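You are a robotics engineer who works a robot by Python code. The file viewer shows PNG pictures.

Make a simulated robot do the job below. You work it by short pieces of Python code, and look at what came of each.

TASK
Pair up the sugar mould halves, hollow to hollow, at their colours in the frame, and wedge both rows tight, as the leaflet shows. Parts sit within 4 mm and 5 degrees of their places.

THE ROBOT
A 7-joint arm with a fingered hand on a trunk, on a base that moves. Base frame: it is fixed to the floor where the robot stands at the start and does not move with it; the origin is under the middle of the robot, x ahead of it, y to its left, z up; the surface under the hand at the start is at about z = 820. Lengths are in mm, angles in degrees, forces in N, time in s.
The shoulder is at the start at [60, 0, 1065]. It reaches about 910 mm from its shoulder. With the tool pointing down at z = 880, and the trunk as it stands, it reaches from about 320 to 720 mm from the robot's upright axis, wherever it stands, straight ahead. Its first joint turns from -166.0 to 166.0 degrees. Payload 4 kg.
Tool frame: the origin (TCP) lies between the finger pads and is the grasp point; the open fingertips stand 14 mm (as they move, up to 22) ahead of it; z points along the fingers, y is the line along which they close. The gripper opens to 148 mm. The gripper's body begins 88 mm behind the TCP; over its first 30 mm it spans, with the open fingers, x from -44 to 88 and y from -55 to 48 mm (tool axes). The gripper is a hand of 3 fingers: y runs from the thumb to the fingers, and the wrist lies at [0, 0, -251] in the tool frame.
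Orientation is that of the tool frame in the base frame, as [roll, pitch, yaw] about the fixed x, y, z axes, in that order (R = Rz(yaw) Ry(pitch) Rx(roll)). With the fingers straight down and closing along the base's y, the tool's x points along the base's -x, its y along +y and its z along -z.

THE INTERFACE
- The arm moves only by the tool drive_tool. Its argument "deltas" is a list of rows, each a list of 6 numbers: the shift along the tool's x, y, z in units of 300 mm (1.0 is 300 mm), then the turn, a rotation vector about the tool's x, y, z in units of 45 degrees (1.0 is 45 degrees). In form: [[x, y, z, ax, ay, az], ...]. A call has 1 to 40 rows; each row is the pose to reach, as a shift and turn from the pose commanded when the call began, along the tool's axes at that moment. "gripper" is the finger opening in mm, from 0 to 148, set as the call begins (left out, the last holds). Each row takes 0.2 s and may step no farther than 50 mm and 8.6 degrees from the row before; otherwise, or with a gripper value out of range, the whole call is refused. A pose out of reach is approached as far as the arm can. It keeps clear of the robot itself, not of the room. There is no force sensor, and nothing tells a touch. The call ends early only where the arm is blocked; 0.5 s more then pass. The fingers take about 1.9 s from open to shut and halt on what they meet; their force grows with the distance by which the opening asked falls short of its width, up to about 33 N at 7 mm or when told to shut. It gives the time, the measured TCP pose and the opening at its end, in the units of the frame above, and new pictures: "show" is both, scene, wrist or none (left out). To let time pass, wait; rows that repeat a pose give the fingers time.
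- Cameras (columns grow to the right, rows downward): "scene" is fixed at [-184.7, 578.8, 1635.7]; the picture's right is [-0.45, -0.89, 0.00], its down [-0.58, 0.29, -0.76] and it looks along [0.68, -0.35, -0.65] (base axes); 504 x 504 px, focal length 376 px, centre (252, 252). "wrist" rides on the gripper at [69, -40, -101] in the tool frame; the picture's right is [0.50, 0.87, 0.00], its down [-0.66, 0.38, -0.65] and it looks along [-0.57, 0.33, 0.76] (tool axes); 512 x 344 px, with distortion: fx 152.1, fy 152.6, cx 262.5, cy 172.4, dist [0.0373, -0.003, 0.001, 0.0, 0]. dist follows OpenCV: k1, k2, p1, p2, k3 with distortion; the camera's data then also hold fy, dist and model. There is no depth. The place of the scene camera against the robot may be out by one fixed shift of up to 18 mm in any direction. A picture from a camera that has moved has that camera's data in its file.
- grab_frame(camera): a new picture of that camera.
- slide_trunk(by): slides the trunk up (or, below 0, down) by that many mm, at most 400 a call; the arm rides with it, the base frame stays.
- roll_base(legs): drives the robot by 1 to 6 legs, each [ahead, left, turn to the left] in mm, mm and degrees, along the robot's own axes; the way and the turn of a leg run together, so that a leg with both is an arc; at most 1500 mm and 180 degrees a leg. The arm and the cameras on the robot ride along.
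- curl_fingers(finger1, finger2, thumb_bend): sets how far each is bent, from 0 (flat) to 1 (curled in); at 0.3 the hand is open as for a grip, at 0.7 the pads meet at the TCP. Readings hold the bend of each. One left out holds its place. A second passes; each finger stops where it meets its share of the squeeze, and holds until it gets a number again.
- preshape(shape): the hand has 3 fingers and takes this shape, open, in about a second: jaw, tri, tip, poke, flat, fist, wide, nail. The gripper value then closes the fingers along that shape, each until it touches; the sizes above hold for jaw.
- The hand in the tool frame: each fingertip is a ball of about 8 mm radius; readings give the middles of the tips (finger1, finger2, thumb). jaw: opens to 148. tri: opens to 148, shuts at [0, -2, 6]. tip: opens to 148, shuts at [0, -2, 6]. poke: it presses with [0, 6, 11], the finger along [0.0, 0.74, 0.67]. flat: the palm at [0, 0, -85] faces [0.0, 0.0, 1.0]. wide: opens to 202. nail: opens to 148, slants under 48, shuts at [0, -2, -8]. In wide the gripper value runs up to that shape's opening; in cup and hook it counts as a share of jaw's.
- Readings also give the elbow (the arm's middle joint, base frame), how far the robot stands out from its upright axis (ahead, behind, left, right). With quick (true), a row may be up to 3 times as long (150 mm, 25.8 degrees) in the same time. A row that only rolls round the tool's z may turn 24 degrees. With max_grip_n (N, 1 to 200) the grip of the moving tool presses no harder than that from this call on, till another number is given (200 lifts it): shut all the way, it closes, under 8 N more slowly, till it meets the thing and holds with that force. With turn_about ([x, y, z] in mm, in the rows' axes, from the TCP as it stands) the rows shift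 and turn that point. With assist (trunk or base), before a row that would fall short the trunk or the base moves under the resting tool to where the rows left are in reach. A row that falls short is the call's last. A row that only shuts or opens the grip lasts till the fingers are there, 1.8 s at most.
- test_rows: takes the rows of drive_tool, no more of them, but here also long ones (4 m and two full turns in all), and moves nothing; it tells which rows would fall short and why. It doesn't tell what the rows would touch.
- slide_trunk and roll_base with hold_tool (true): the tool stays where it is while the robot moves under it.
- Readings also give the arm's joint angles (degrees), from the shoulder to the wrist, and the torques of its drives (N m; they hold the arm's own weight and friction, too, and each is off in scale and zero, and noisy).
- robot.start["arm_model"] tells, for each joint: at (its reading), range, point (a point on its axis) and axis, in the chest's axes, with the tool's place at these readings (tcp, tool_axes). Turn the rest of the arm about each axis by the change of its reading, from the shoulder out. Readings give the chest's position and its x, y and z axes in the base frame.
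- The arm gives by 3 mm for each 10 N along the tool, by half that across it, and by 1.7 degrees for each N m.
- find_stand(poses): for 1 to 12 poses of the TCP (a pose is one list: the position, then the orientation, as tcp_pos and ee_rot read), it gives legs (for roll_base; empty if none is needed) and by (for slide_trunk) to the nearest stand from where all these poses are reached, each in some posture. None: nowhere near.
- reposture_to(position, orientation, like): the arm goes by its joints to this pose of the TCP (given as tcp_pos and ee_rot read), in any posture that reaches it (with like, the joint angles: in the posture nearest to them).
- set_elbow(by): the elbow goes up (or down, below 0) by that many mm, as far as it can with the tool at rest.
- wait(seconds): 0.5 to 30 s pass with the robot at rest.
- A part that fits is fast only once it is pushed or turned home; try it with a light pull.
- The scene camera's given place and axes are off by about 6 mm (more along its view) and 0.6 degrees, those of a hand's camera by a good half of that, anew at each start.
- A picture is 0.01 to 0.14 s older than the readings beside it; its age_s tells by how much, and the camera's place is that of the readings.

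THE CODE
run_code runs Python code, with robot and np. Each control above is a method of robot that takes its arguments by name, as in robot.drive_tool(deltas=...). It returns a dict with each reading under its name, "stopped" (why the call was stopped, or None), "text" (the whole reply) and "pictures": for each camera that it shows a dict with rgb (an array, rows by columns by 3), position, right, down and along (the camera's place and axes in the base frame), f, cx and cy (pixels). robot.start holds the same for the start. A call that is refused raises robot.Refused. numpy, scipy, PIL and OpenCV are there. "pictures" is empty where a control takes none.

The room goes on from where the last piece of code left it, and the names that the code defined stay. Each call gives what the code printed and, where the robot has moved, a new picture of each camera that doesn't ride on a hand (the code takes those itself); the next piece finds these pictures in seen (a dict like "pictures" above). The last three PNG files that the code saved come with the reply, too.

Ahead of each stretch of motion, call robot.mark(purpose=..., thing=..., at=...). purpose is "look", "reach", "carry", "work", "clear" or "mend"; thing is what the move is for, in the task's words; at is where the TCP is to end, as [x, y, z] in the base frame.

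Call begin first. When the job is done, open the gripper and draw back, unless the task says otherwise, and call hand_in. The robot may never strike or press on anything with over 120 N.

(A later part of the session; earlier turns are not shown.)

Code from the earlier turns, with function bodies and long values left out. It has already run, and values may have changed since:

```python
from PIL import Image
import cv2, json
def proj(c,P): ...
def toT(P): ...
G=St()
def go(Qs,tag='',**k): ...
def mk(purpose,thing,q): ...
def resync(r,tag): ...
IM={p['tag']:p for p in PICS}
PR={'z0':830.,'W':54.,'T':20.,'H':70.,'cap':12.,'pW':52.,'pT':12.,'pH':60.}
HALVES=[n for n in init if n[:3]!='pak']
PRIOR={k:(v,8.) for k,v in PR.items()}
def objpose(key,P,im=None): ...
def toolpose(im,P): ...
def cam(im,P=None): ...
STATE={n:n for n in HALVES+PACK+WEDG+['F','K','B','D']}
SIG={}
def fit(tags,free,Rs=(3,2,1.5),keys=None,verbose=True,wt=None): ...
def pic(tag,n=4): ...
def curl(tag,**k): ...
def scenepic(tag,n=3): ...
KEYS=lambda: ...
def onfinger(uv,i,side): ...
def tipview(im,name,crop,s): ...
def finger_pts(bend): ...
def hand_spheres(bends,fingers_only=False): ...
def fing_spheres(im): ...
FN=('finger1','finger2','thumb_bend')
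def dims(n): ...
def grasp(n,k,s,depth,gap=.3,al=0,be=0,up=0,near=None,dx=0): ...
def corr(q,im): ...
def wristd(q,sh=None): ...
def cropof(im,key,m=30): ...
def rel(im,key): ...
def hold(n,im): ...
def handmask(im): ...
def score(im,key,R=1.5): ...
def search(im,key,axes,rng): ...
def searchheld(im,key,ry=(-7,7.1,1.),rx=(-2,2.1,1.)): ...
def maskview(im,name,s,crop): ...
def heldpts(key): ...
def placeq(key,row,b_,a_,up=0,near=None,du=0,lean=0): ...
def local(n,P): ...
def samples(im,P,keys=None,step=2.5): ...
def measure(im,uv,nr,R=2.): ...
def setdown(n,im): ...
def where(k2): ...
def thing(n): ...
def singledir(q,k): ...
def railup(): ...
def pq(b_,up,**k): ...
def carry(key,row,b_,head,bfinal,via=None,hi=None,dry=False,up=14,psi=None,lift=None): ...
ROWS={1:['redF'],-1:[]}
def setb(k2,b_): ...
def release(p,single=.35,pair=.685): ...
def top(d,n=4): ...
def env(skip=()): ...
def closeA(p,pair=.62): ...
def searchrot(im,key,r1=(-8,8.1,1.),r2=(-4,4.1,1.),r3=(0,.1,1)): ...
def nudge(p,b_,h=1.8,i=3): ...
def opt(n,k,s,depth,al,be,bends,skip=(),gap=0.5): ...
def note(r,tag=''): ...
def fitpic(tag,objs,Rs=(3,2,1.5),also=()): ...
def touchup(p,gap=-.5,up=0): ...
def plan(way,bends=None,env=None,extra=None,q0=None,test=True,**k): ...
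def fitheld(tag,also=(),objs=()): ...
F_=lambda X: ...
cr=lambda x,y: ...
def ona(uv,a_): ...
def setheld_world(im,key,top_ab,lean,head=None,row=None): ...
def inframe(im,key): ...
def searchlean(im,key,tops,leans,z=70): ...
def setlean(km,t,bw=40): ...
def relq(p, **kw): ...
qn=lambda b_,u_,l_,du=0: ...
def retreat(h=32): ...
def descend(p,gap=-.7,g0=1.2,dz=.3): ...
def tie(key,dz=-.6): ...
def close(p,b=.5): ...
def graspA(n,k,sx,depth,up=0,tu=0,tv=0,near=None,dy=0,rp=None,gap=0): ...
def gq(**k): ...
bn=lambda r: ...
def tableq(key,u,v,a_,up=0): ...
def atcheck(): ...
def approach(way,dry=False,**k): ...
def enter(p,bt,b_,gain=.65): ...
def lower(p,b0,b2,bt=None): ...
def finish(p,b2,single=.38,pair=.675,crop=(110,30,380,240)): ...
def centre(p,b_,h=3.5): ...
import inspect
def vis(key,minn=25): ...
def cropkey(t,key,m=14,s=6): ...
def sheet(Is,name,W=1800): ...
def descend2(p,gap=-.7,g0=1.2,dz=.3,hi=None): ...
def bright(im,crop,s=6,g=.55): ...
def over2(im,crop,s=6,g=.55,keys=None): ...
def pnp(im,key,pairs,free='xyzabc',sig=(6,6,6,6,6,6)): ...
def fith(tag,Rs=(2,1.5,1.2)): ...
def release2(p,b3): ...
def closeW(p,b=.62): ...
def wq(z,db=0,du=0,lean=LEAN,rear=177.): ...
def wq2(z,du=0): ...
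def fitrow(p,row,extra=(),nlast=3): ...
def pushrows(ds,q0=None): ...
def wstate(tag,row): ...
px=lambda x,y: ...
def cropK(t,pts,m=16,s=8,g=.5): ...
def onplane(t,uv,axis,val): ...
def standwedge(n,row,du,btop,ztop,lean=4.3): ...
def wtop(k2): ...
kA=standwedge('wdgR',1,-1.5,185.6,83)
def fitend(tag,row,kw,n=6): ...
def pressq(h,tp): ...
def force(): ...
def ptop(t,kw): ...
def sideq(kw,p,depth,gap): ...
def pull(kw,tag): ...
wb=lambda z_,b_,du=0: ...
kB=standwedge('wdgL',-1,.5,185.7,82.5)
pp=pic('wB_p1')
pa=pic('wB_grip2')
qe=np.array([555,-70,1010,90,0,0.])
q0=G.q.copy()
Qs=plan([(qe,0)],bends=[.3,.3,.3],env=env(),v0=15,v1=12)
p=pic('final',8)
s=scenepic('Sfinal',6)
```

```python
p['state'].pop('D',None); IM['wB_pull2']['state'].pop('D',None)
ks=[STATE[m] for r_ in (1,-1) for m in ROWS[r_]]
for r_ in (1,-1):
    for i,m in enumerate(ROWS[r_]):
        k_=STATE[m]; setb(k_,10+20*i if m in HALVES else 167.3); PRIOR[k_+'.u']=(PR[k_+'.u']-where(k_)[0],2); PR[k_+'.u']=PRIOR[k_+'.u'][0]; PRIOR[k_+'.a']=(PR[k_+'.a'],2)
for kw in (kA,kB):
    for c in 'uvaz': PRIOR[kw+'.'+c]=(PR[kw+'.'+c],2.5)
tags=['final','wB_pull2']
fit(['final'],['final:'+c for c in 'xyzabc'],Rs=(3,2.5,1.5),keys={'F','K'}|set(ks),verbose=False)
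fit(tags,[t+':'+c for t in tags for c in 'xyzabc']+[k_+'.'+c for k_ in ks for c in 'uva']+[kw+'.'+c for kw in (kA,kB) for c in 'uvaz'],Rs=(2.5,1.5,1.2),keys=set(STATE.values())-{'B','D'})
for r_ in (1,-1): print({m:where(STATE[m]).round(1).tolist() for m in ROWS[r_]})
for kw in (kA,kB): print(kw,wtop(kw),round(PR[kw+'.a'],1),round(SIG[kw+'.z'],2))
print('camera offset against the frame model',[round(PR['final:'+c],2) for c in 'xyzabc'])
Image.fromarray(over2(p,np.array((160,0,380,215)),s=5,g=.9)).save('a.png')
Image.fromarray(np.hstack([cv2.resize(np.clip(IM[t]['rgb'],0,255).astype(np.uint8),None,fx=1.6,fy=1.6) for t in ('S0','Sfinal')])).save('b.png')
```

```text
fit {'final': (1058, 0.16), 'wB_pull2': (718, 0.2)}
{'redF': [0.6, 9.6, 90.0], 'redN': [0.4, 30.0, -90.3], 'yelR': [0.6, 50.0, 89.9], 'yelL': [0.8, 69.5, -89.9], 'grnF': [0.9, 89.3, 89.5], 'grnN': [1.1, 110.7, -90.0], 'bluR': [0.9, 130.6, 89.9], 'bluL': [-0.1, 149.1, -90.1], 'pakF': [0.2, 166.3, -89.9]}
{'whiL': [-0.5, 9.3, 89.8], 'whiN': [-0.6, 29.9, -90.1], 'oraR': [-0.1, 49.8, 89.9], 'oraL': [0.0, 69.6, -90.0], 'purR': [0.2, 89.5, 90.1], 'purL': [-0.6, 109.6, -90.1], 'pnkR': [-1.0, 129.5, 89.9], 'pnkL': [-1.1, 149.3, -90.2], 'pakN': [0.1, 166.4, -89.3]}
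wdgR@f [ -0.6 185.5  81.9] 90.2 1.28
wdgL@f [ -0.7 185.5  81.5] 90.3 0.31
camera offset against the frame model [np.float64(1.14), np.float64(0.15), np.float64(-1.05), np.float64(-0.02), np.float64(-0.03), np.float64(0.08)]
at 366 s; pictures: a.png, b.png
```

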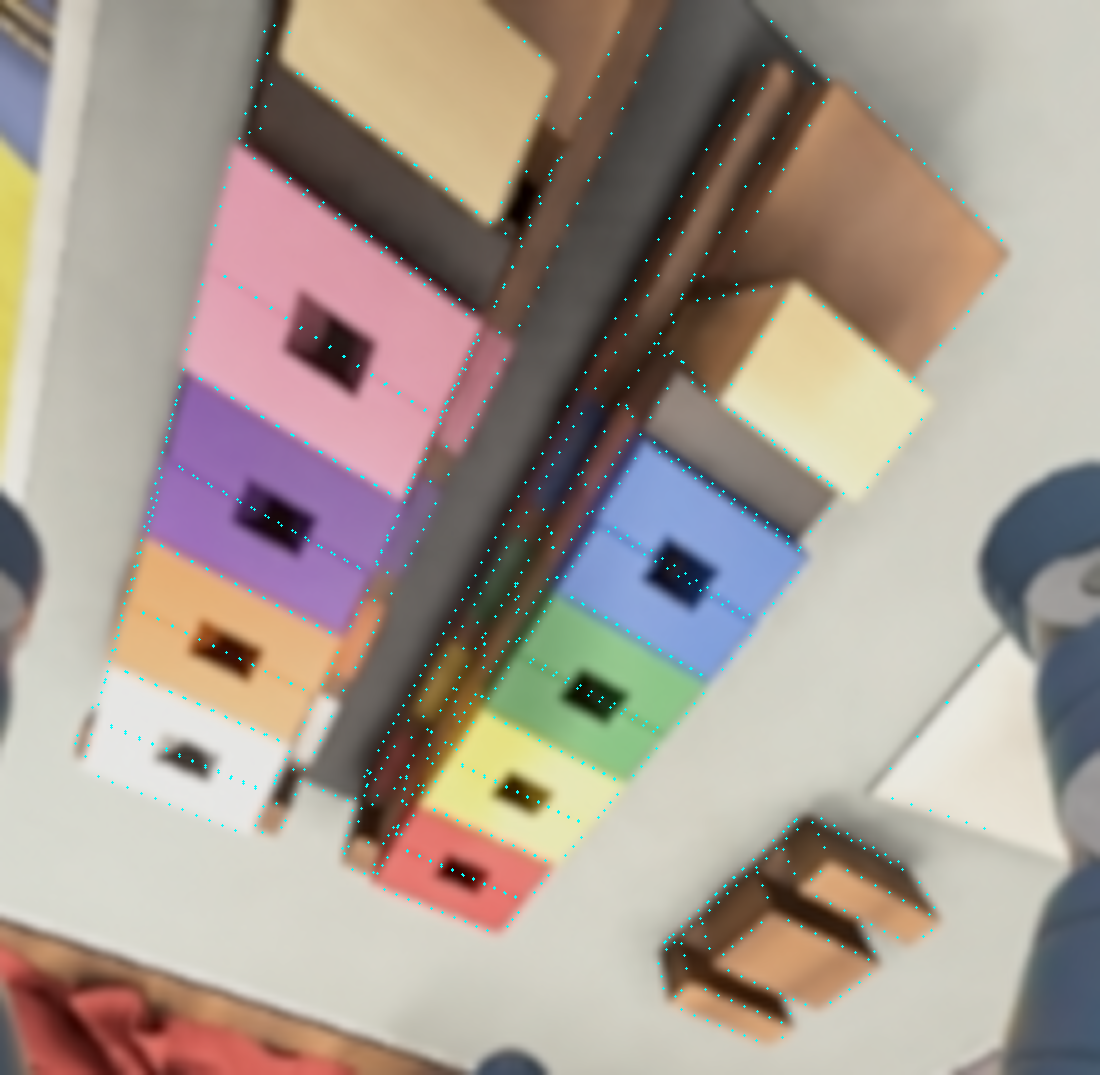

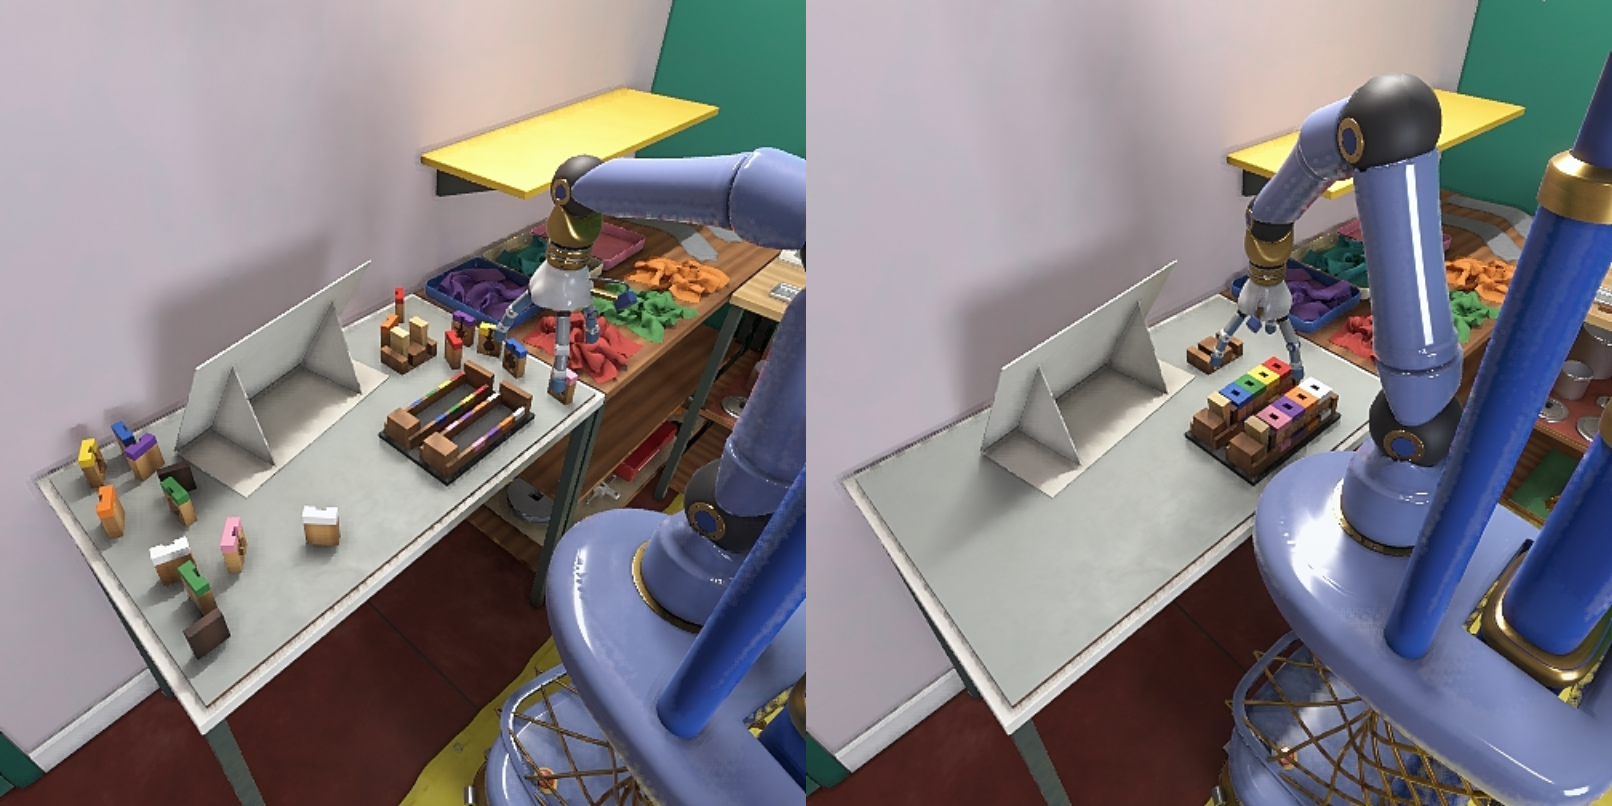

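```python
def series(kw,tags,base):
    for t in tags: IM[t]['state'].pop('D',None)
    for c in 'uvaz': PRIOR[kw+'.'+c]=(PR[kw+'.'+c],3)
    fit(base,[t+':'+c for t in base for c in 'xyzabc']+[kw+'.'+c for c in 'uvaz']+['wW','wT1'],Rs=(2,1.5,1.2),keys=set(STATE.values())-{'B','D'},verbose=False)
    print(kw,'joint',wtop(kw),'W,T',round(PR['wW'],2),round(PR['wT1'],2),'sig',round(SIG[kw+'.z'],2)); z0_=PR[kw+'.z']
    for t in tags:
        PR[kw+'.z']=z0_; PRIOR[kw+'.z']=(z0_,5)
        fit([t],[t+':'+c for c in 'xyzabc'],Rs=(2,1.5,1.2),keys=set(IM[t]['state'].values())-{'B','D',kw},verbose=False)
        fit([t],[kw+'.z'],Rs=(3,2,1.5,1.2),keys={kw},verbose=False); print('  ',t,round(wtop(kw)[2],2),round(SIG[kw+'.z'],2),round(score(IM[t],kw),2))
    PR[kw+'.z']=z0_
series(kB,['wB_above','wB_p1','wB_side','wB_at','wB_grip','wB_pull','wB_grip2','wB_pull2','final'],['wB_side','wB_at','wB_grip','wB_pull2','final'])
series(kA,['wA_above','wA_p1','wA_p2','wA_p3','wA_home','wA_side','wA_at','wA_grip','wA_pull','wdgL_d1','wB_above','wB_side','final'],['wA_home','wA_side','wA_at','wA_pull','wB_side','final'])
```

```text
wdgL@f joint [ -0.2 185.4  80.4] W,T 39.29 22.06 sig 0.23
   wB_above 83.12 0.29 0.74
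   wB_p1 79.37 0.48 0.38
   wB_side 79.74 0.21 0.77
   wB_at 80.05 0.15 0.88
   wB_grip 80.62 0.15 0.89
   wB_pull 80.8 0.16 0.82
   wB_grip2 81.23 0.17 0.86
   wB_pull2 81.44 0.18 0.84
   final 83.0 2.05 0.87
wdgR@f joint [ -0.8 185.6  80.8] W,T 39.23 22.03 sig 0.23
   wA_above 82.98 0.32 0.56
   wA_p1 81.66 0.44 0.79
   wA_p2 79.88 0.43 0.76
   wA_p3 79.84 0.44 0.83
   wA_home 80.52 0.41 0.71
   wA_side 80.17 0.19 0.81
   wA_at 80.6 0.15 0.9
   wA_grip 81.18 0.16 0.87
   wA_pull 81.36 0.16 0.88
   wdgL_d1 81.47 0.89 0.5
Traceback (most recent call last):
  File "code183", line 12, in <module>
    series(kA,['wA_above','wA_p1','wA_p2','wA_p3','wA_home','wA_side','wA_at','wA_grip','wA_pull','wdgL_d1','wB_above','wB_side','final'],['wA_home','wA_side','wA_at','wA_pull','wB_side','final'])
    ~~~~~~^^^^^^^^^^^^^^^^^^^^^^^^^^^^^^^^^^^^^^^^^^^^^^^^^^^^^^^^^^^^^^^^^^^^^^^^^^^^^^^^^^^^^^^^^^^^^^^^^^^^^^^^^^^^^^^^^^^^^^^^^^^^^^^^^^^^^^^^^^^^^^^^^^^^^^^^^^^^^^^^^^^^^^^^^^^^^^^^^^^^^^^^^^
  File "code183", line 9, in series
    fit([t],[kw+'.z'],Rs=(3,2,1.5,1.2),keys={kw},verbose=False); print('  ',t,round(wtop(kw)[2],2),round(SIG[kw+'.z'],2),round(score(IM[t],kw),2))
    ~~~^^^^^^^^^^^^^^^^^^^^^^^^^^^^^^^^^^^^^^^^^^^^^^^^^^^^^^^^
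  File "code15", line 161, in fit
    offs=np.r_[0,np.cumsum([len(r) for r in r0])]; J=np.zeros((offs[-1],len(free)),np.float32)
                                                     ~~~~~~~~^^^^^^^^^^^^^^^^^^^^^^^^^^^^^^^^^
TypeError: 'numpy.float64' object cannot be interpreted as an integer
at 366 s; pictures: none, as the robot has not moved
```

```python
pA=pic('hold0',12); sA=scenepic('Sh0',12)
note(robot.wait(seconds=10),'wait')
pB=pic('hold1',12); sB=scenepic('Sh1',12)
def shift(a,b,box):
    x0,y0,x1,y1=box; A=a['rgb'].astype(float); B=b['rgb'].astype(float); B=B*A[y0:y1,x0:x1].mean()/B[y0:y1,x0:x1].mean()
    gy,gx=np.gradient((A+B)/2,axis=(0,1)); J=np.stack([gx[y0:y1,x0:x1].ravel(),gy[y0:y1,x0:x1].ravel()],1); d=(A-B)[y0:y1,x0:x1].ravel()
    return np.linalg.lstsq(J,d,rcond=None)[0].round(3),d.std().round(2)
for nm,box in dict(wedgeA=(312,52,352,104),wedgeB=(214,0,275,46),blue=(272,100,315,135),holder=(290,160,352,212)).items(): print(nm,shift(pA,pB,box))
for nm,box in dict(wedgeA=(249,243,264,254),wedgeB=(272,258,288,271),pink=(288,254,300,266)).items(): print('scene',nm,shift(sA,sB,box))
D=np.clip(128+6*(pB['rgb']-pA['rgb']*pB['rgb'].mean()/pA['rgb'].mean()),0,255).astype(np.uint8)[0:215,160:380]
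Image.fromarray(cv2.resize(D,None,fx=5,fy=5,interpolation=cv2.INTER_CUBIC)).save('a.png')
```

```text
noise 1.0813454033590855
wait t 376.4  meas [ 553.6  -70.4 1011.1   90.1   -0.1   -0.2] err [-1.4 -0.4  1.1] q7 -27.2
noise 1.0815075824556757
wedgeA (array([ 0.1, -0. ]), np.float64(1.6))
wedgeB (array([-0.1, -0.1]), np.float64(2.04))
blue (array([ 0., -0.]), np.float64(0.9))
holder (array([ 0.1, -0.1]), np.float64(2.58))
scene wedgeA (array([-0.,  0.]), np.float64(0.41))
scene wedgeB (array([-0., -0.]), np.float64(0.36))
scene pink (array([-0., -0.]), np.float64(0.79))
at 376 s; pictures: scene, a.png
```

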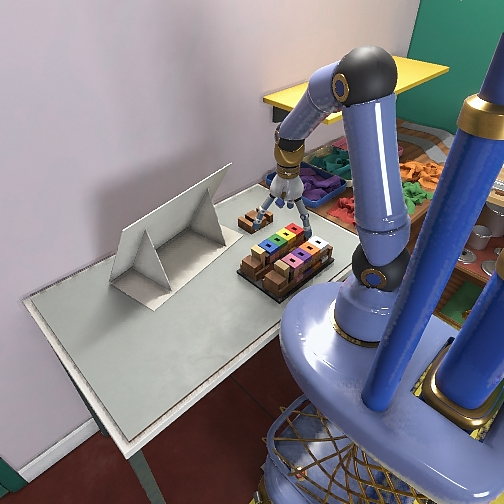

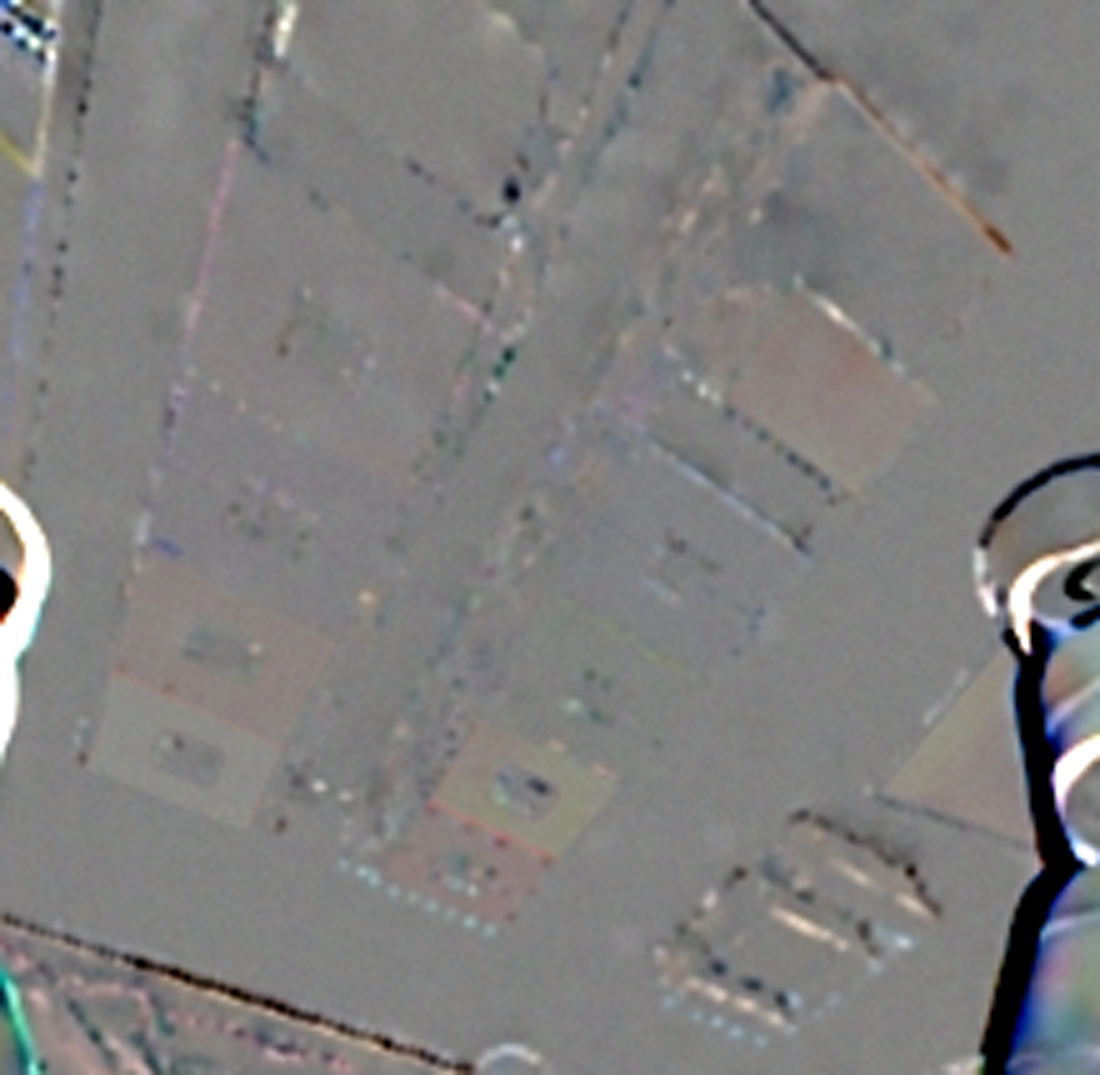

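```python
np.set_printoptions(precision=2,suppress=True)
PR['wW']=39.27; PR['wT1']=22.04
def zof(kw,t,z0_=None,verbose=True):
    im=IM[t]; im['state'].pop('D',None); keep=PR[kw+'.z']
    if len(samples(im,PR,[kw])[0])<8: print('  ',t,'not seen'); return
    PRIOR[kw+'.z']=(keep,5)
    fit([t],[t+':'+c for c in 'xyzabc'],Rs=(2,1.5,1.2),keys=set(im['state'].values())-{'B','D',kA,kB},verbose=False)
    fit([t],[kw+'.z'],Rs=(3,2,1.5,1.2),keys={kw},verbose=False); print('  ',kw,t,round(wtop(kw)[2],2),'+-',round(SIG[kw+'.z'],2),round(score(im,kw),2),len(samples(im,PR,[kw])[0])); PR[kw+'.z']=keep
print(wtop(kA),wtop(kB))
for t in ['wdgL_over','wdgL_over2','wdgL_in','wdgL_d1','wB_above','wB_p1','wB_side','wB_at','wB_grip','wB_pull2','final','hold0','hold1']:
    try: zof(kA,t)
    except Exception as e: print(t,'err')
# local measure: residual of single edges with the wedge held at a fixed height
def edge_res(t,P0,P1,R=2.):
    im=IM[t]; c=cam(im); X=P0+(P1-P0)*np.linspace(0,1,14)[:,None]; uv=proj(c,X); tg=proj(c,X+(P1-P0)*.01)-uv; tg/=np.linalg.norm(tg,axis=1)[:,None]; nr=np.stack([-tg[:,1],tg[:,0]],1)
    up=np.sum((proj(c,X+[0,0,1.])-uv)*nr,1); d,w=measure(im,uv,nr,R); return float(np.sum(d/up*w)/max(w.sum(),1e-6))
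oF,RF=objpose('F',PR); fp=lambda row,x,b_,z: oF+RF@np.array([row*PR['F.pitch']/2+x,b_,PR['F.floor']+z])
for row,tags in ((1,['wA_side','wA_at','wA_grip','wA_pull']),(-1,['wB_side','wB_at','wB_grip','wB_pull','wB_grip2','wB_pull2'])):
    for t in tags:
        print(t,np.array([edge_res(t,fp(row,-8,b_,z),fp(row,8,b_,z)) for b_,z in ((196.5,79.2),(174.5,80.8),(159.5,70),(120,70),(192.2,50))]))
```

```text
[ -0.77 185.64  80.75] [ -0.2  185.43  80.38]
   wdgR@f wdgL_over 81.73 +- 1.68 0.69 11
   wdgL_over2 not seen
   wdgL_in not seen
   wdgL_d1 not seen
   wB_above not seen
   wB_p1 not seen
   wB_side not seen
   wB_at not seen
   wB_grip not seen
   wB_pull2 not seen
   wdgR@f final 82.31 +- 0.58 0.76 43
   wdgR@f hold0 82.37 +- 0.57 0.77 43
   wdgR@f hold1 82.44 +- 0.57 0.75 43
wA_side [ 0.04 -0.13  0.45  0.11  0.47]
wA_at [0.53 0.31 0.43 0.34 0.18]
wA_grip [1.09 0.93 0.72 0.53 0.23]
wA_pull [1.24 1.13 0.83 0.66 0.35]
wB_side [0.28 0.   0.33 0.52 1.17]
wB_at [0.2  0.07 0.24 0.55 0.31]
wB_grip [0.76 0.69 0.33 0.58 0.42]
wB_pull [0.83 0.93 0.39 0.6  0.17]
wB_grip2 [1.25 1.4  0.41 0.6  0.38]
wB_pull2 [1.47 1.55 0.33 0.48 0.14]
at 376 s; pictures: none, as the robot has not moved
```

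```python
tpA=np.array([589.6,.9,925.7]); tpB=np.array([497.3,.3,926.2])
mk('work','wedge',pressq(9,tpA))
Qs=plan([(pressq(50,tpA),25),(pressq(22,tpA),0)],bends=[.45,.45,.45],env=env(),v0=10,v1=6,vmax=20); print(Qs.round())
go(Qs,'above A',gripper=0,max_grip_n=28); print(G.r['fingertips'])
if G.r['opening']>3: note(robot.wait(seconds=.5),'wait'); print(G.r['fingertips'])
assert G.r['opening']<3 and abs(G.m[0]-tpA[0])<3.5 and abs(G.m[1]-G.q[1])<2.5
tq0=np.array(G.r['joint torques'])
go(np.array([pressq(h_,tpA) for h_ in (18,14,10,6,3,0,-3,-5.5,-7.5)]),'press'); force()
pp=pic('wA_p4'); zof(kA,'wA_p4'); print(toT(toolpose(pp,PR)[0])[0]); Image.fromarray(bright(pp,(170,60,330,220),g=.8)).save('a.png')
```

```text
7 rows; clear {'wdgL': 17.4, 'bluR': 23.7, 'bluL': 23.7, 'grnN': 29.0, 'wdgR': 30.7} board 138 wall 348
[[ 560.  -59. 1005.   90.    0.   -1.]
 [ 567.  -43.  998.   90.    0.   -2.]
 [ 575.  -27.  990.   90.    0.   -2.]
 [ 582.  -11.  982.   90.    0.   -3.]
 [ 588.    1.  968.   90.    0.   -4.]
 [ 590.    3.  955.   90.    0.   -4.]
 [ 590.    3.  948.   90.    0.   -4.]]
above A t 378.3  meas [588.59   3.34 947.8   90.1   -0.09  -4.1 ] err [-1.01  0.79  0.1 ] q7 -15.5
[[50.4, 28.8, 6.5], [-49.4, 29.1, 5.9], [0.0, -62.2, 6.9]]
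wait t 378.8  meas [588.69   3.31 947.8   90.1   -0.09  -4.1 ] err [-0.91  0.76  0.1 ] q7 -15.5
[[44.4, 26.2, 5.8], [-41.8, 25.5, 5.6], [0.1, -54.1, 6.2]]
Traceback (most recent call last):
  File "code186", line 6, in <module>
    assert G.r['opening']<3 and abs(G.m[0]-tpA[0])<3.5 and abs(G.m[1]-G.q[1])<2.5
           ^^^^^^^^^^^^^^^^^^^^^^^^^^^^^^^^^^^^^^^^^^^^^^^^^^^^^^^^^^^^^^^^^^^^^^
AssertionError
at 379 s; pictures: scene
```

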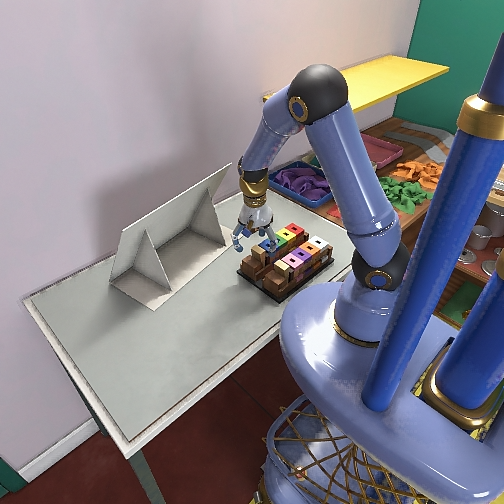

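```python
curl('shut',**dict(zip(FN,(.71,.71,.71))))
if G.r['opening']>3: note(robot.wait(seconds=.8),'wait'); print(G.r['fingertips'])
assert G.r['opening']<3 and abs(G.m[0]-tpA[0])<3.5 and abs(G.m[1]-G.q[1])<2.5 and max(abs(t_[0]) for t_ in G.r['fingertips'])<9
tq0=np.array(G.r['joint torques'])
go(np.array([pressq(h_,tpA) for h_ in (18,14,10,6,3,0,-3,-5.5,-7.5)]),'press'); force()
pp=pic('wA_p4'); zof(kA,'wA_p4'); print(toT(toolpose(pp,PR)[0])[0]); Image.fromarray(bright(pp,(170,60,330,220),g=.8)).save('a.png')
```

```text
shut t 381.8  meas [588.66   3.22 947.9   90.1   -0.09  -4.1 ] err [-0.94  0.67  0.2 ] q7 -15.5
  bend [0.7, 0.7, 0.7] tips [[6.8, 3.8, 6.0], [-7.1, 3.7, 6.6], [-0.3, -8.2, 6.5]] open 0.0
press t 383.8  meas [587.34   2.67 937.5   90.11   0.31  -4.3 ] err [-2.26  2.34 19.3 ] q7 -17.0
  dtorque [ 2.2 16.2  2.1 10.2 -0.  -0.4 -0. ] give 19.3 tips [[7.3, 3.7, 5.3], [-5.9, 3.5, 6.0], [0.5, -5.6, 4.7]]
   wdgR@f wA_p4 80.68 +- 0.46 0.74 22
[588.94   2.13 936.8 ]
at 384 s; pictures: scene, a.png
```

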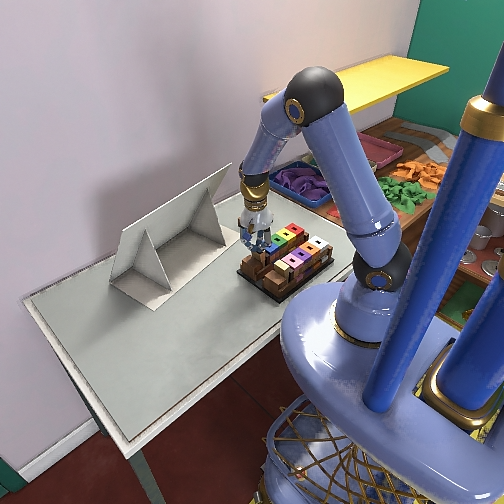

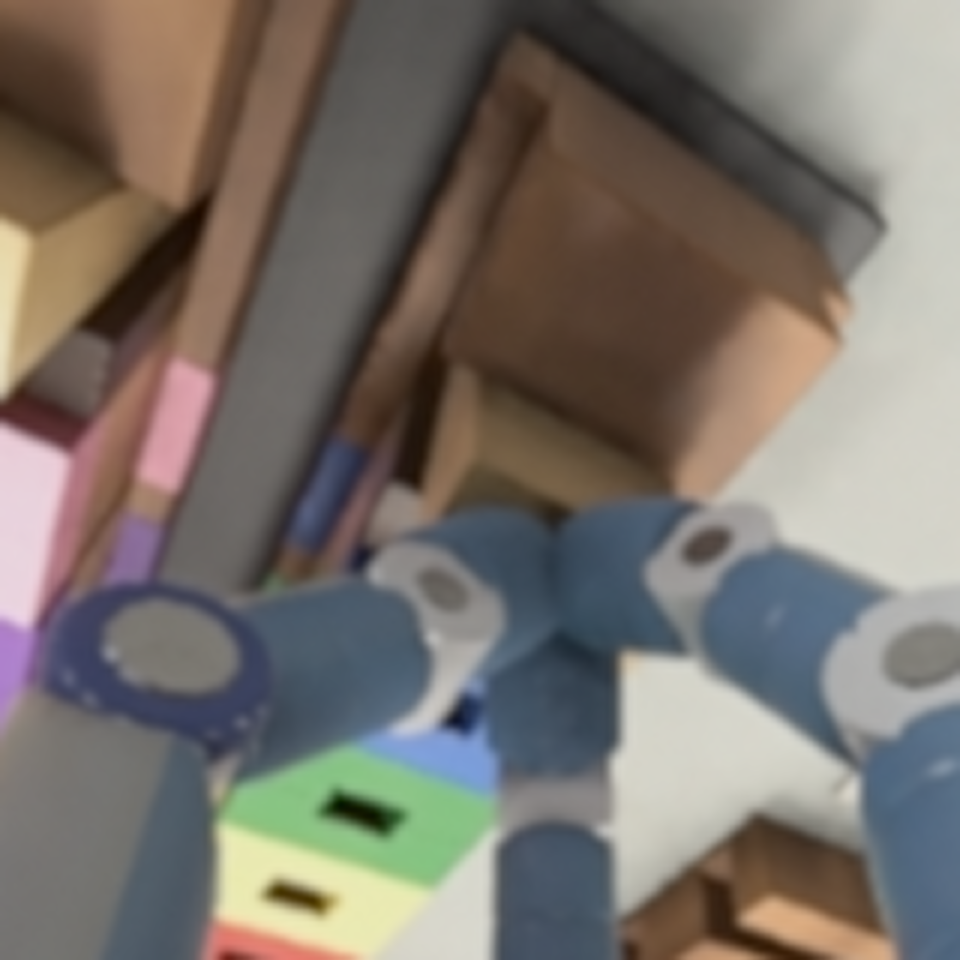

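```python
note(robot.wait(seconds=1.0),'hold'); force()
pp=pic('wA_p5'); zof(kA,'wA_p5'); print(toT(toolpose(pp,PR)[0])[0])
for t in ('wA_p1','wA_p2','wA_p3'): zof(kA,t); print(toT(toolpose(IM[t],PR)[0])[0],IM[t]['tips'][:,2])
for t in ('wA_p4','wA_p5'): zof(kB,t)
```

```text
hold t 384.8  meas [587.1    2.22 934.4   90.11   0.21  -4.4 ] err [-2.5   1.89 16.2 ] q7 -17.0
  dtorque [ 1.2 15.   2.3  8.7  0.1 -0.5  0. ] give 16.2 tips [[5.8, 4.4, 4.2], [-5.9, 3.5, 6.0], [-0.7, -6.0, 4.2]]
   wdgR@f wA_p5 79.52 +- 0.48 0.67 20
[588.59   2.   934.95]
   wdgR@f wA_p1 81.68 +- 0.44 0.79 23
[588.79   1.51 938.56] [5.  4.6 5.2]
   wdgR@f wA_p2 79.89 +- 0.43 0.75 25
[590.97   1.3  935.8 ] [5.  5.4 5.1]
   wdgR@f wA_p3 79.85 +- 0.44 0.82 23
[591.1    1.24 935.12] [4.1 3.8 4. ]
   wdgL@f wA_p4 82.04 +- 0.16 0.56 66
   wdgL@f wA_p5 82.06 +- 0.15 0.56 68
at 385 s; pictures: scene
```

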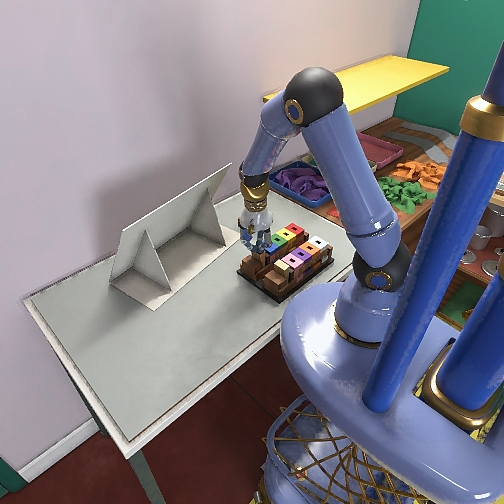

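```python
mk('work','wedge',pressq(9,tpB))
Qs=np.array([pressq(6,tpA),pressq(20,tpA),pressq(28,tpA+[-12,0,0]),pressq(30,tpA+[-38,0,0]),pressq(30,tpA+[-64,0,0]),pressq(27,tpB+[7,0,0]),pressq(22,tpB)])
go(Qs,'above B'); pq_=pic('wB_above2'); zof(kB,'wB_above2'); zof(kA,'wB_above2'); P_=toT(toolpose(pq_,PR)[0])[0]; print(P_,pressq(22,tpB))
assert abs(P_[0]-496.6)<3.5 and abs(P_[1]-pressq(22,tpB)[1])<2.5
tq0=np.array(G.r['joint torques'])
go(np.array([pressq(h_,tpB) for h_ in (18,14,10,6,3,0,-3,-5.5,-7.5,-7.5,-7.5,-7.5)]),'press'); force()
pp=pic('wB_p2'); zof(kB,'wB_p2'); print(toT(toolpose(pp,PR)[0])[0]); Image.fromarray(bright(pp,(170,60,330,220),g=.8)).save('a.png')
```

```text
above B t 386.8  meas [494.79   2.47 949.    90.1    0.01  -4.2 ] err [-2.51  0.52  0.8 ] q7 -8.7
   wdgL@f wB_above2 81.59 +- 0.57 0.59 30
   wB_above2 not seen
[496.4    2.93 948.62] [497.3    1.95 948.2   90.     0.    -4.3 ]
press t 389.1 STOP stopped in row 10: the arm was blocked; the commanded pose is now the measured one meas [498.09  -1.46 938.4   90.1    0.01  -4.3 ] err [ 0.79 -1.2  19.7 ] q7 -11.9
time_s: 389.1
tcp_pos: [477.0, 143.4, 938.4]
ee_rot: [-180.0, 4.3, 107.0]
opening: 0.0
shape: fingers
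bend: [0.7, 0.7, 0.7]
fingertips: [[6.2, 4.1, 6.6], [-6.7, 4.4, 6.8], [0.1, -7.8, 7.1]]
joint angles: [-29.0, 13.8, -34.9, 140.9, 7.8, 27.6, -11.9]
joint torques: [0.6, -6.22, -0.05, -1.92, 0.02, 0.38, 0.05]
elbow: [287.3, 160.2, 1454.8]
joints allow a turn about the tool's z of: [240.0, -180.0]
trunk travel left (down, up): [-569.0, 21.0]
robot x, y, heading: [137.9, 78.2, 17.1]
stands out: [395.0, 347.0, 339.0, 305.0]
chest position: [137.9, 78.0, 1133.4]
chest axes: [[0.9561, 0.2932, 0.0003], [-0.2932, 0.9561, -0.0002], [-0.0004, 0.0001, 1.0]]
stopped in row 10: the arm was blocked; the commanded pose is now the measured one
Traceback (most recent call last):
  File "code189", line 6, in <module>
    go(np.array([pressq(h_,tpB) for h_ in (18,14,10,6,3,0,-3,-5.5,-7.5,-7.5,-7.5,-7.5)]),'press'); force()
    ~~^^^^^^^^^^^^^^^^^^^^^^^^^^^^^^^^^^^^^^^^^^^^^^^^^^^^^^^^^^^^^^^^^^^^^^^^^^^^^^^^^^^^^^^^^^^
  File "code8", line 58, in go
    if r['stopped']: print(r['text']); raise RuntimeError('stopped')
                                       ^^^^^^^^^^^^^^^^^^^^^^^^^^^^^
RuntimeError: stopped
at 389 s; pictures: scene
```

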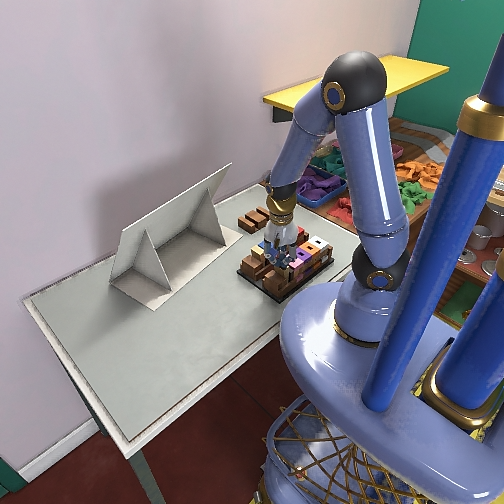

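```python
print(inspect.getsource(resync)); resync(G.r,'resync')
pp=pic('wB_p2'); zof(kB,'wB_p2'); zof(kB,'wB_p1'); print(toT(toolpose(pp,PR)[0])[0],G.q); sheet([bright(IM['wB_p1'],(170,60,310,220),g=.8),bright(pp,(170,60,310,220),g=.8)],'a.png')
```

```text
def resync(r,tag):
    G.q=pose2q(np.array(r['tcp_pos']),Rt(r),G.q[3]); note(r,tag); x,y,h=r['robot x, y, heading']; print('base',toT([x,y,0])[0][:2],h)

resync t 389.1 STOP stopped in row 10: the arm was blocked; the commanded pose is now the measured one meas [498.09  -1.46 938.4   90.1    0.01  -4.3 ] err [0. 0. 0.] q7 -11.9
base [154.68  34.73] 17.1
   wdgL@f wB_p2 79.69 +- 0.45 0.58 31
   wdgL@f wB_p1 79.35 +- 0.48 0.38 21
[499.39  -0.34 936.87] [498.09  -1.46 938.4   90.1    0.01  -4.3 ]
at 389 s; pictures: a.png
```

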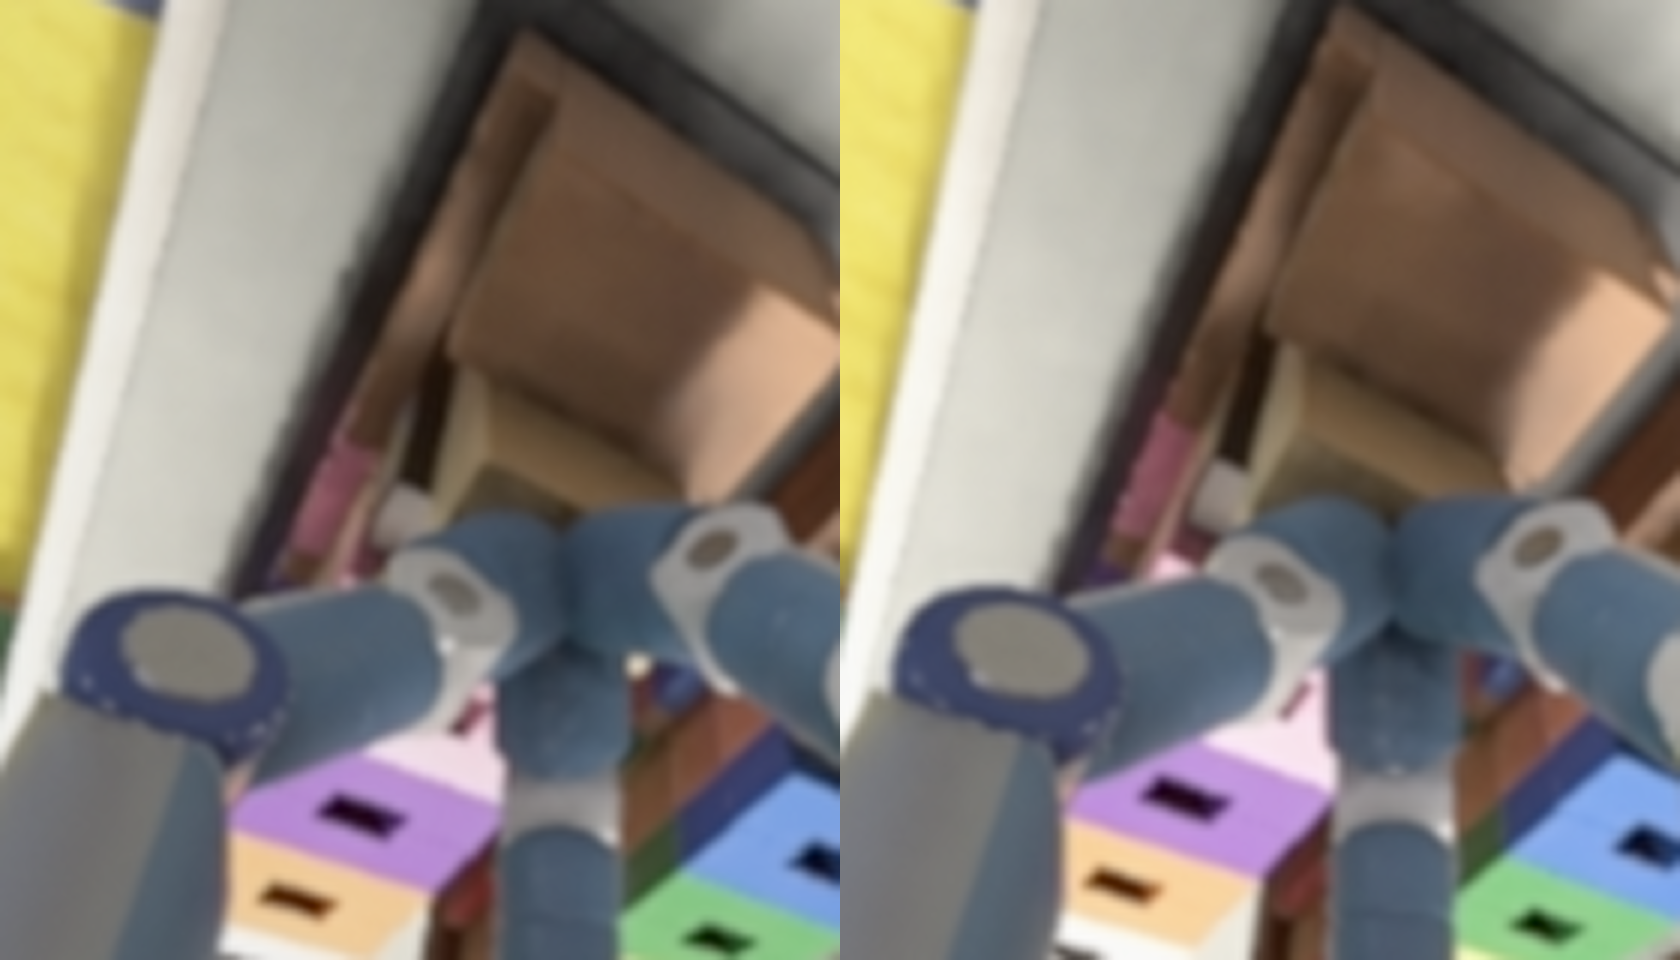

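```python
qe=np.array([556,-10,1005,90,0,0.]); mk('clear','wedge',qe); q0=G.q.copy()
go(np.array([q0+[0,.5,8,0,0,0],q0+[1,1.5,22,0,0,0]]),'up')
Qs=plan([(q0+[6,1,45,0,0,1],20),(qe,0)],bends=[.3,.3,.3],env=env(),v0=14,v1=8,vmax=20); go(Qs,'back',gripper=148,max_grip_n=200); print(G.r['opening'])
def both(t):
    p=pic(t,8); zof(kA,t); zof(kB,t); return p
p=both('end0'); s0=scenepic('Se0',10)
note(robot.wait(seconds=5),'wait'); print(G.r['opening'])
p=both('end1'); s1=scenepic('Se1',10)
for nm,box in dict(wedgeA=(249,243,264,254),wedgeB=(272,258,288,271)).items(): print('scene',nm,'since before re-press',shift(sB,s1,box),'last 5 s',shift(s0,s1,box))
Image.fromarray(bright(p,(100,0,420,260),s=4,g=.9)).save('a.png'); Image.fromarray(bright(s1,(215,190,345,310),s=8,g=.9)).save('b.png')
```

```text
up t 390.6  meas [499.65   2.66 959.7   90.1   -0.09  -4.2 ] err [ 0.57  2.62 -0.7 ] q7 -7.0
5 rows; clear {'purL': 49.3, 'pnkR': 49.8, 'grnN': 49.9, 'bluR': 50.3, 'purR': 50.7} board 171 wall 382
back t 392.1  meas [ 555.94   -7.12 1001.8    90.2     0.2     0.  ] err [-0.06  2.88 -3.2 ] q7 -17.0
120.0
   wdgR@f end0 81.21 +- 0.5 0.78 45
   wdgL@f end0 80.51 +- 0.45 0.75 45
noise 1.0824492992868495
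wait t 397.4  meas [ 555.59   -7.22 1001.6    90.1     0.3    -0.1 ] err [-0.41  2.78 -3.4 ] q7 -17.0
147.1
   wdgR@f end1 81.08 +- 0.5 0.79 45
   wdgL@f end1 80.31 +- 0.45 0.77 45
noise 1.0790538774380154
scene wedgeA since before re-press (array([-0.26,  0.52]), np.float64(34.55)) last 5 s (array([-0.,  0.]), np.float64(0.71))
scene wedgeB since before re-press (array([-0.27,  0.53]), np.float64(33.83)) last 5 s (array([-0., -0.]), np.float64(0.35))
at 397 s; pictures: scene, a.png, b.png
```

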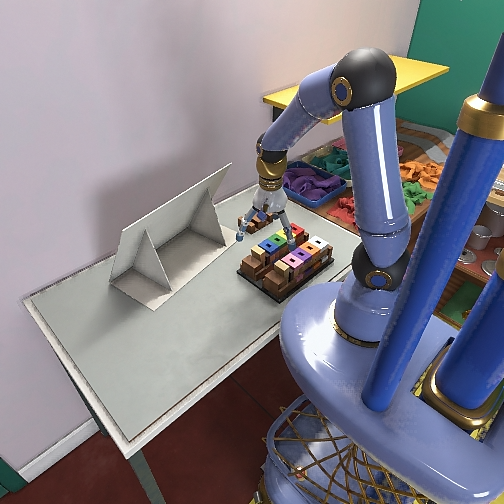

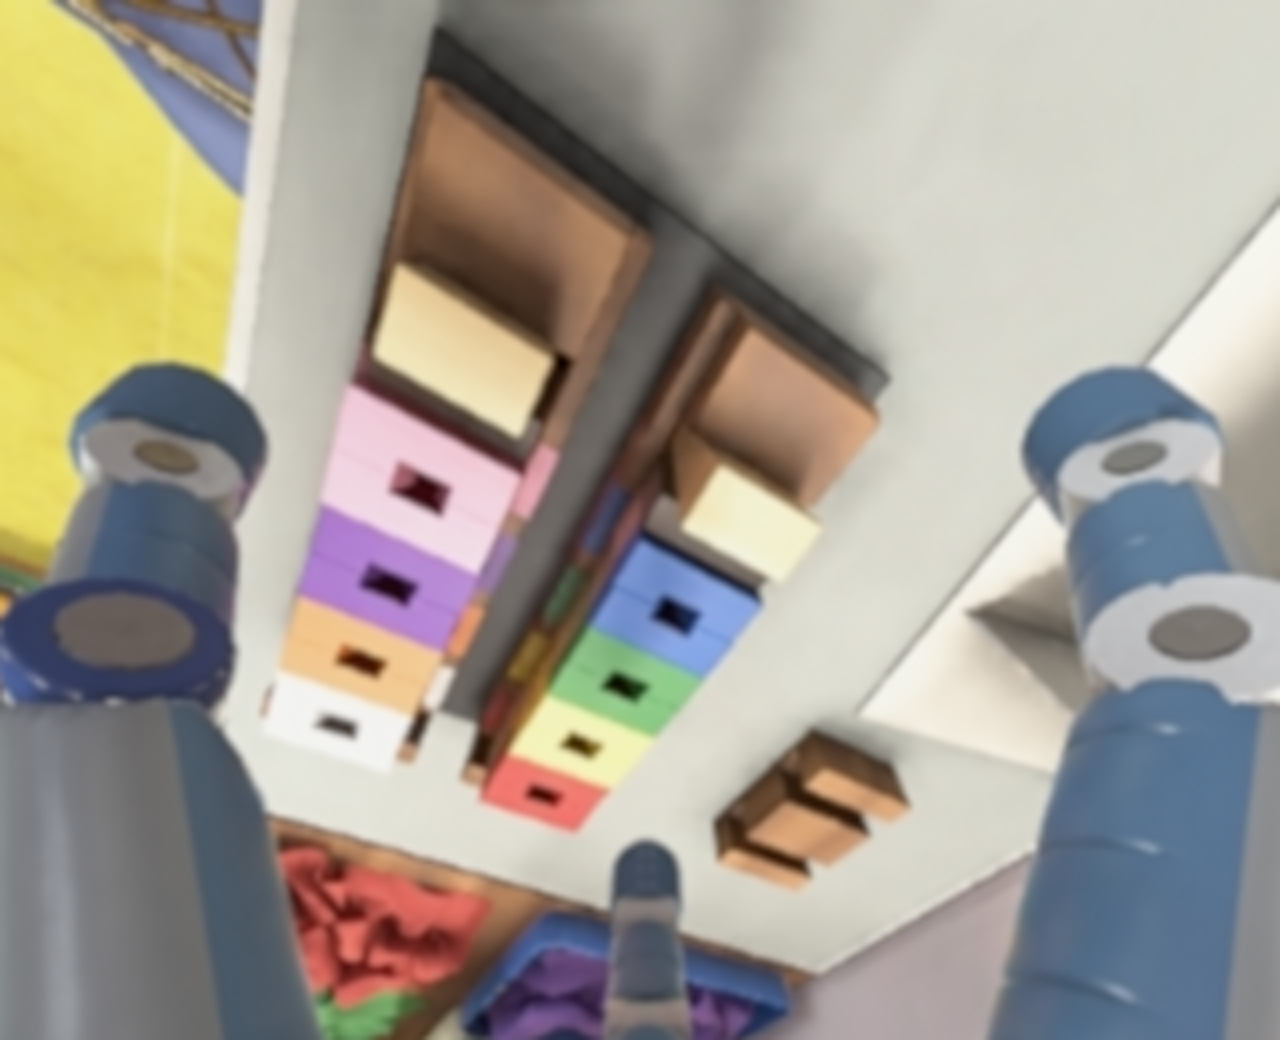

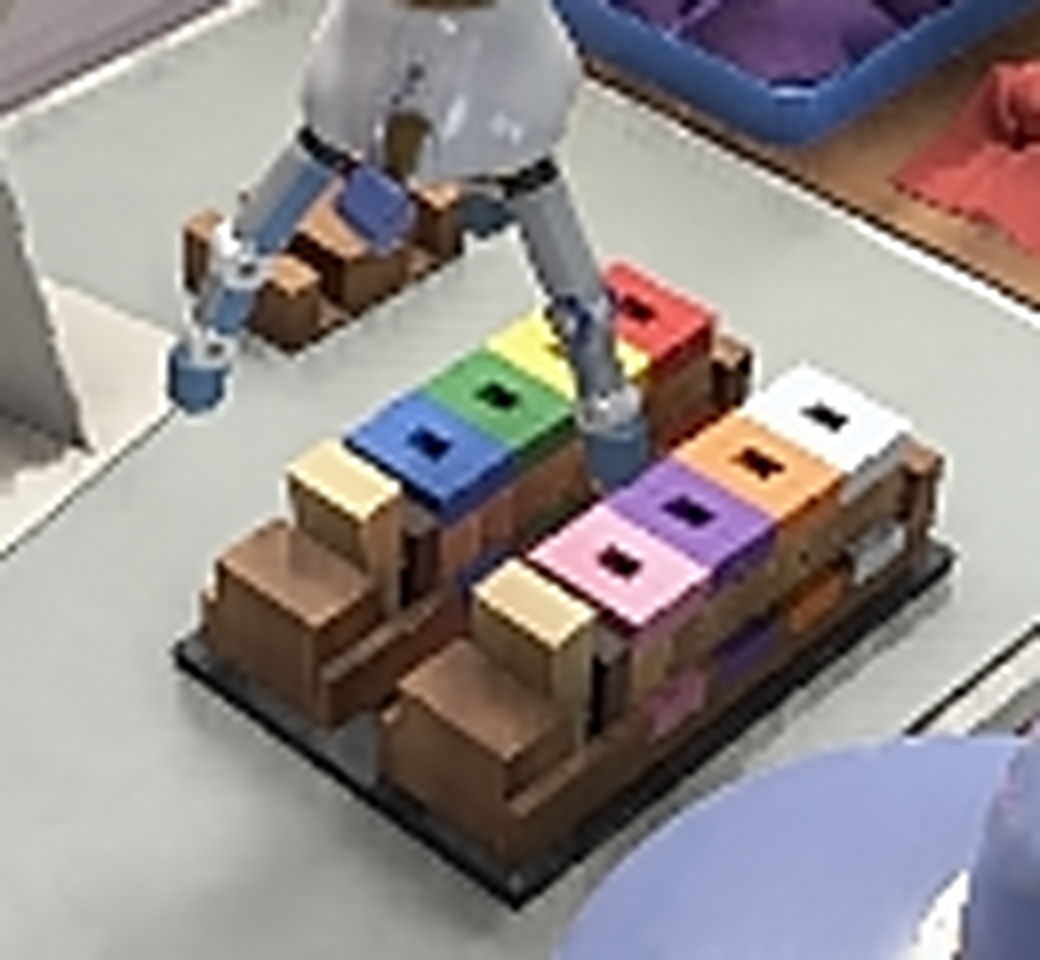

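Request:
hand_in()

```text
Handed in.
```

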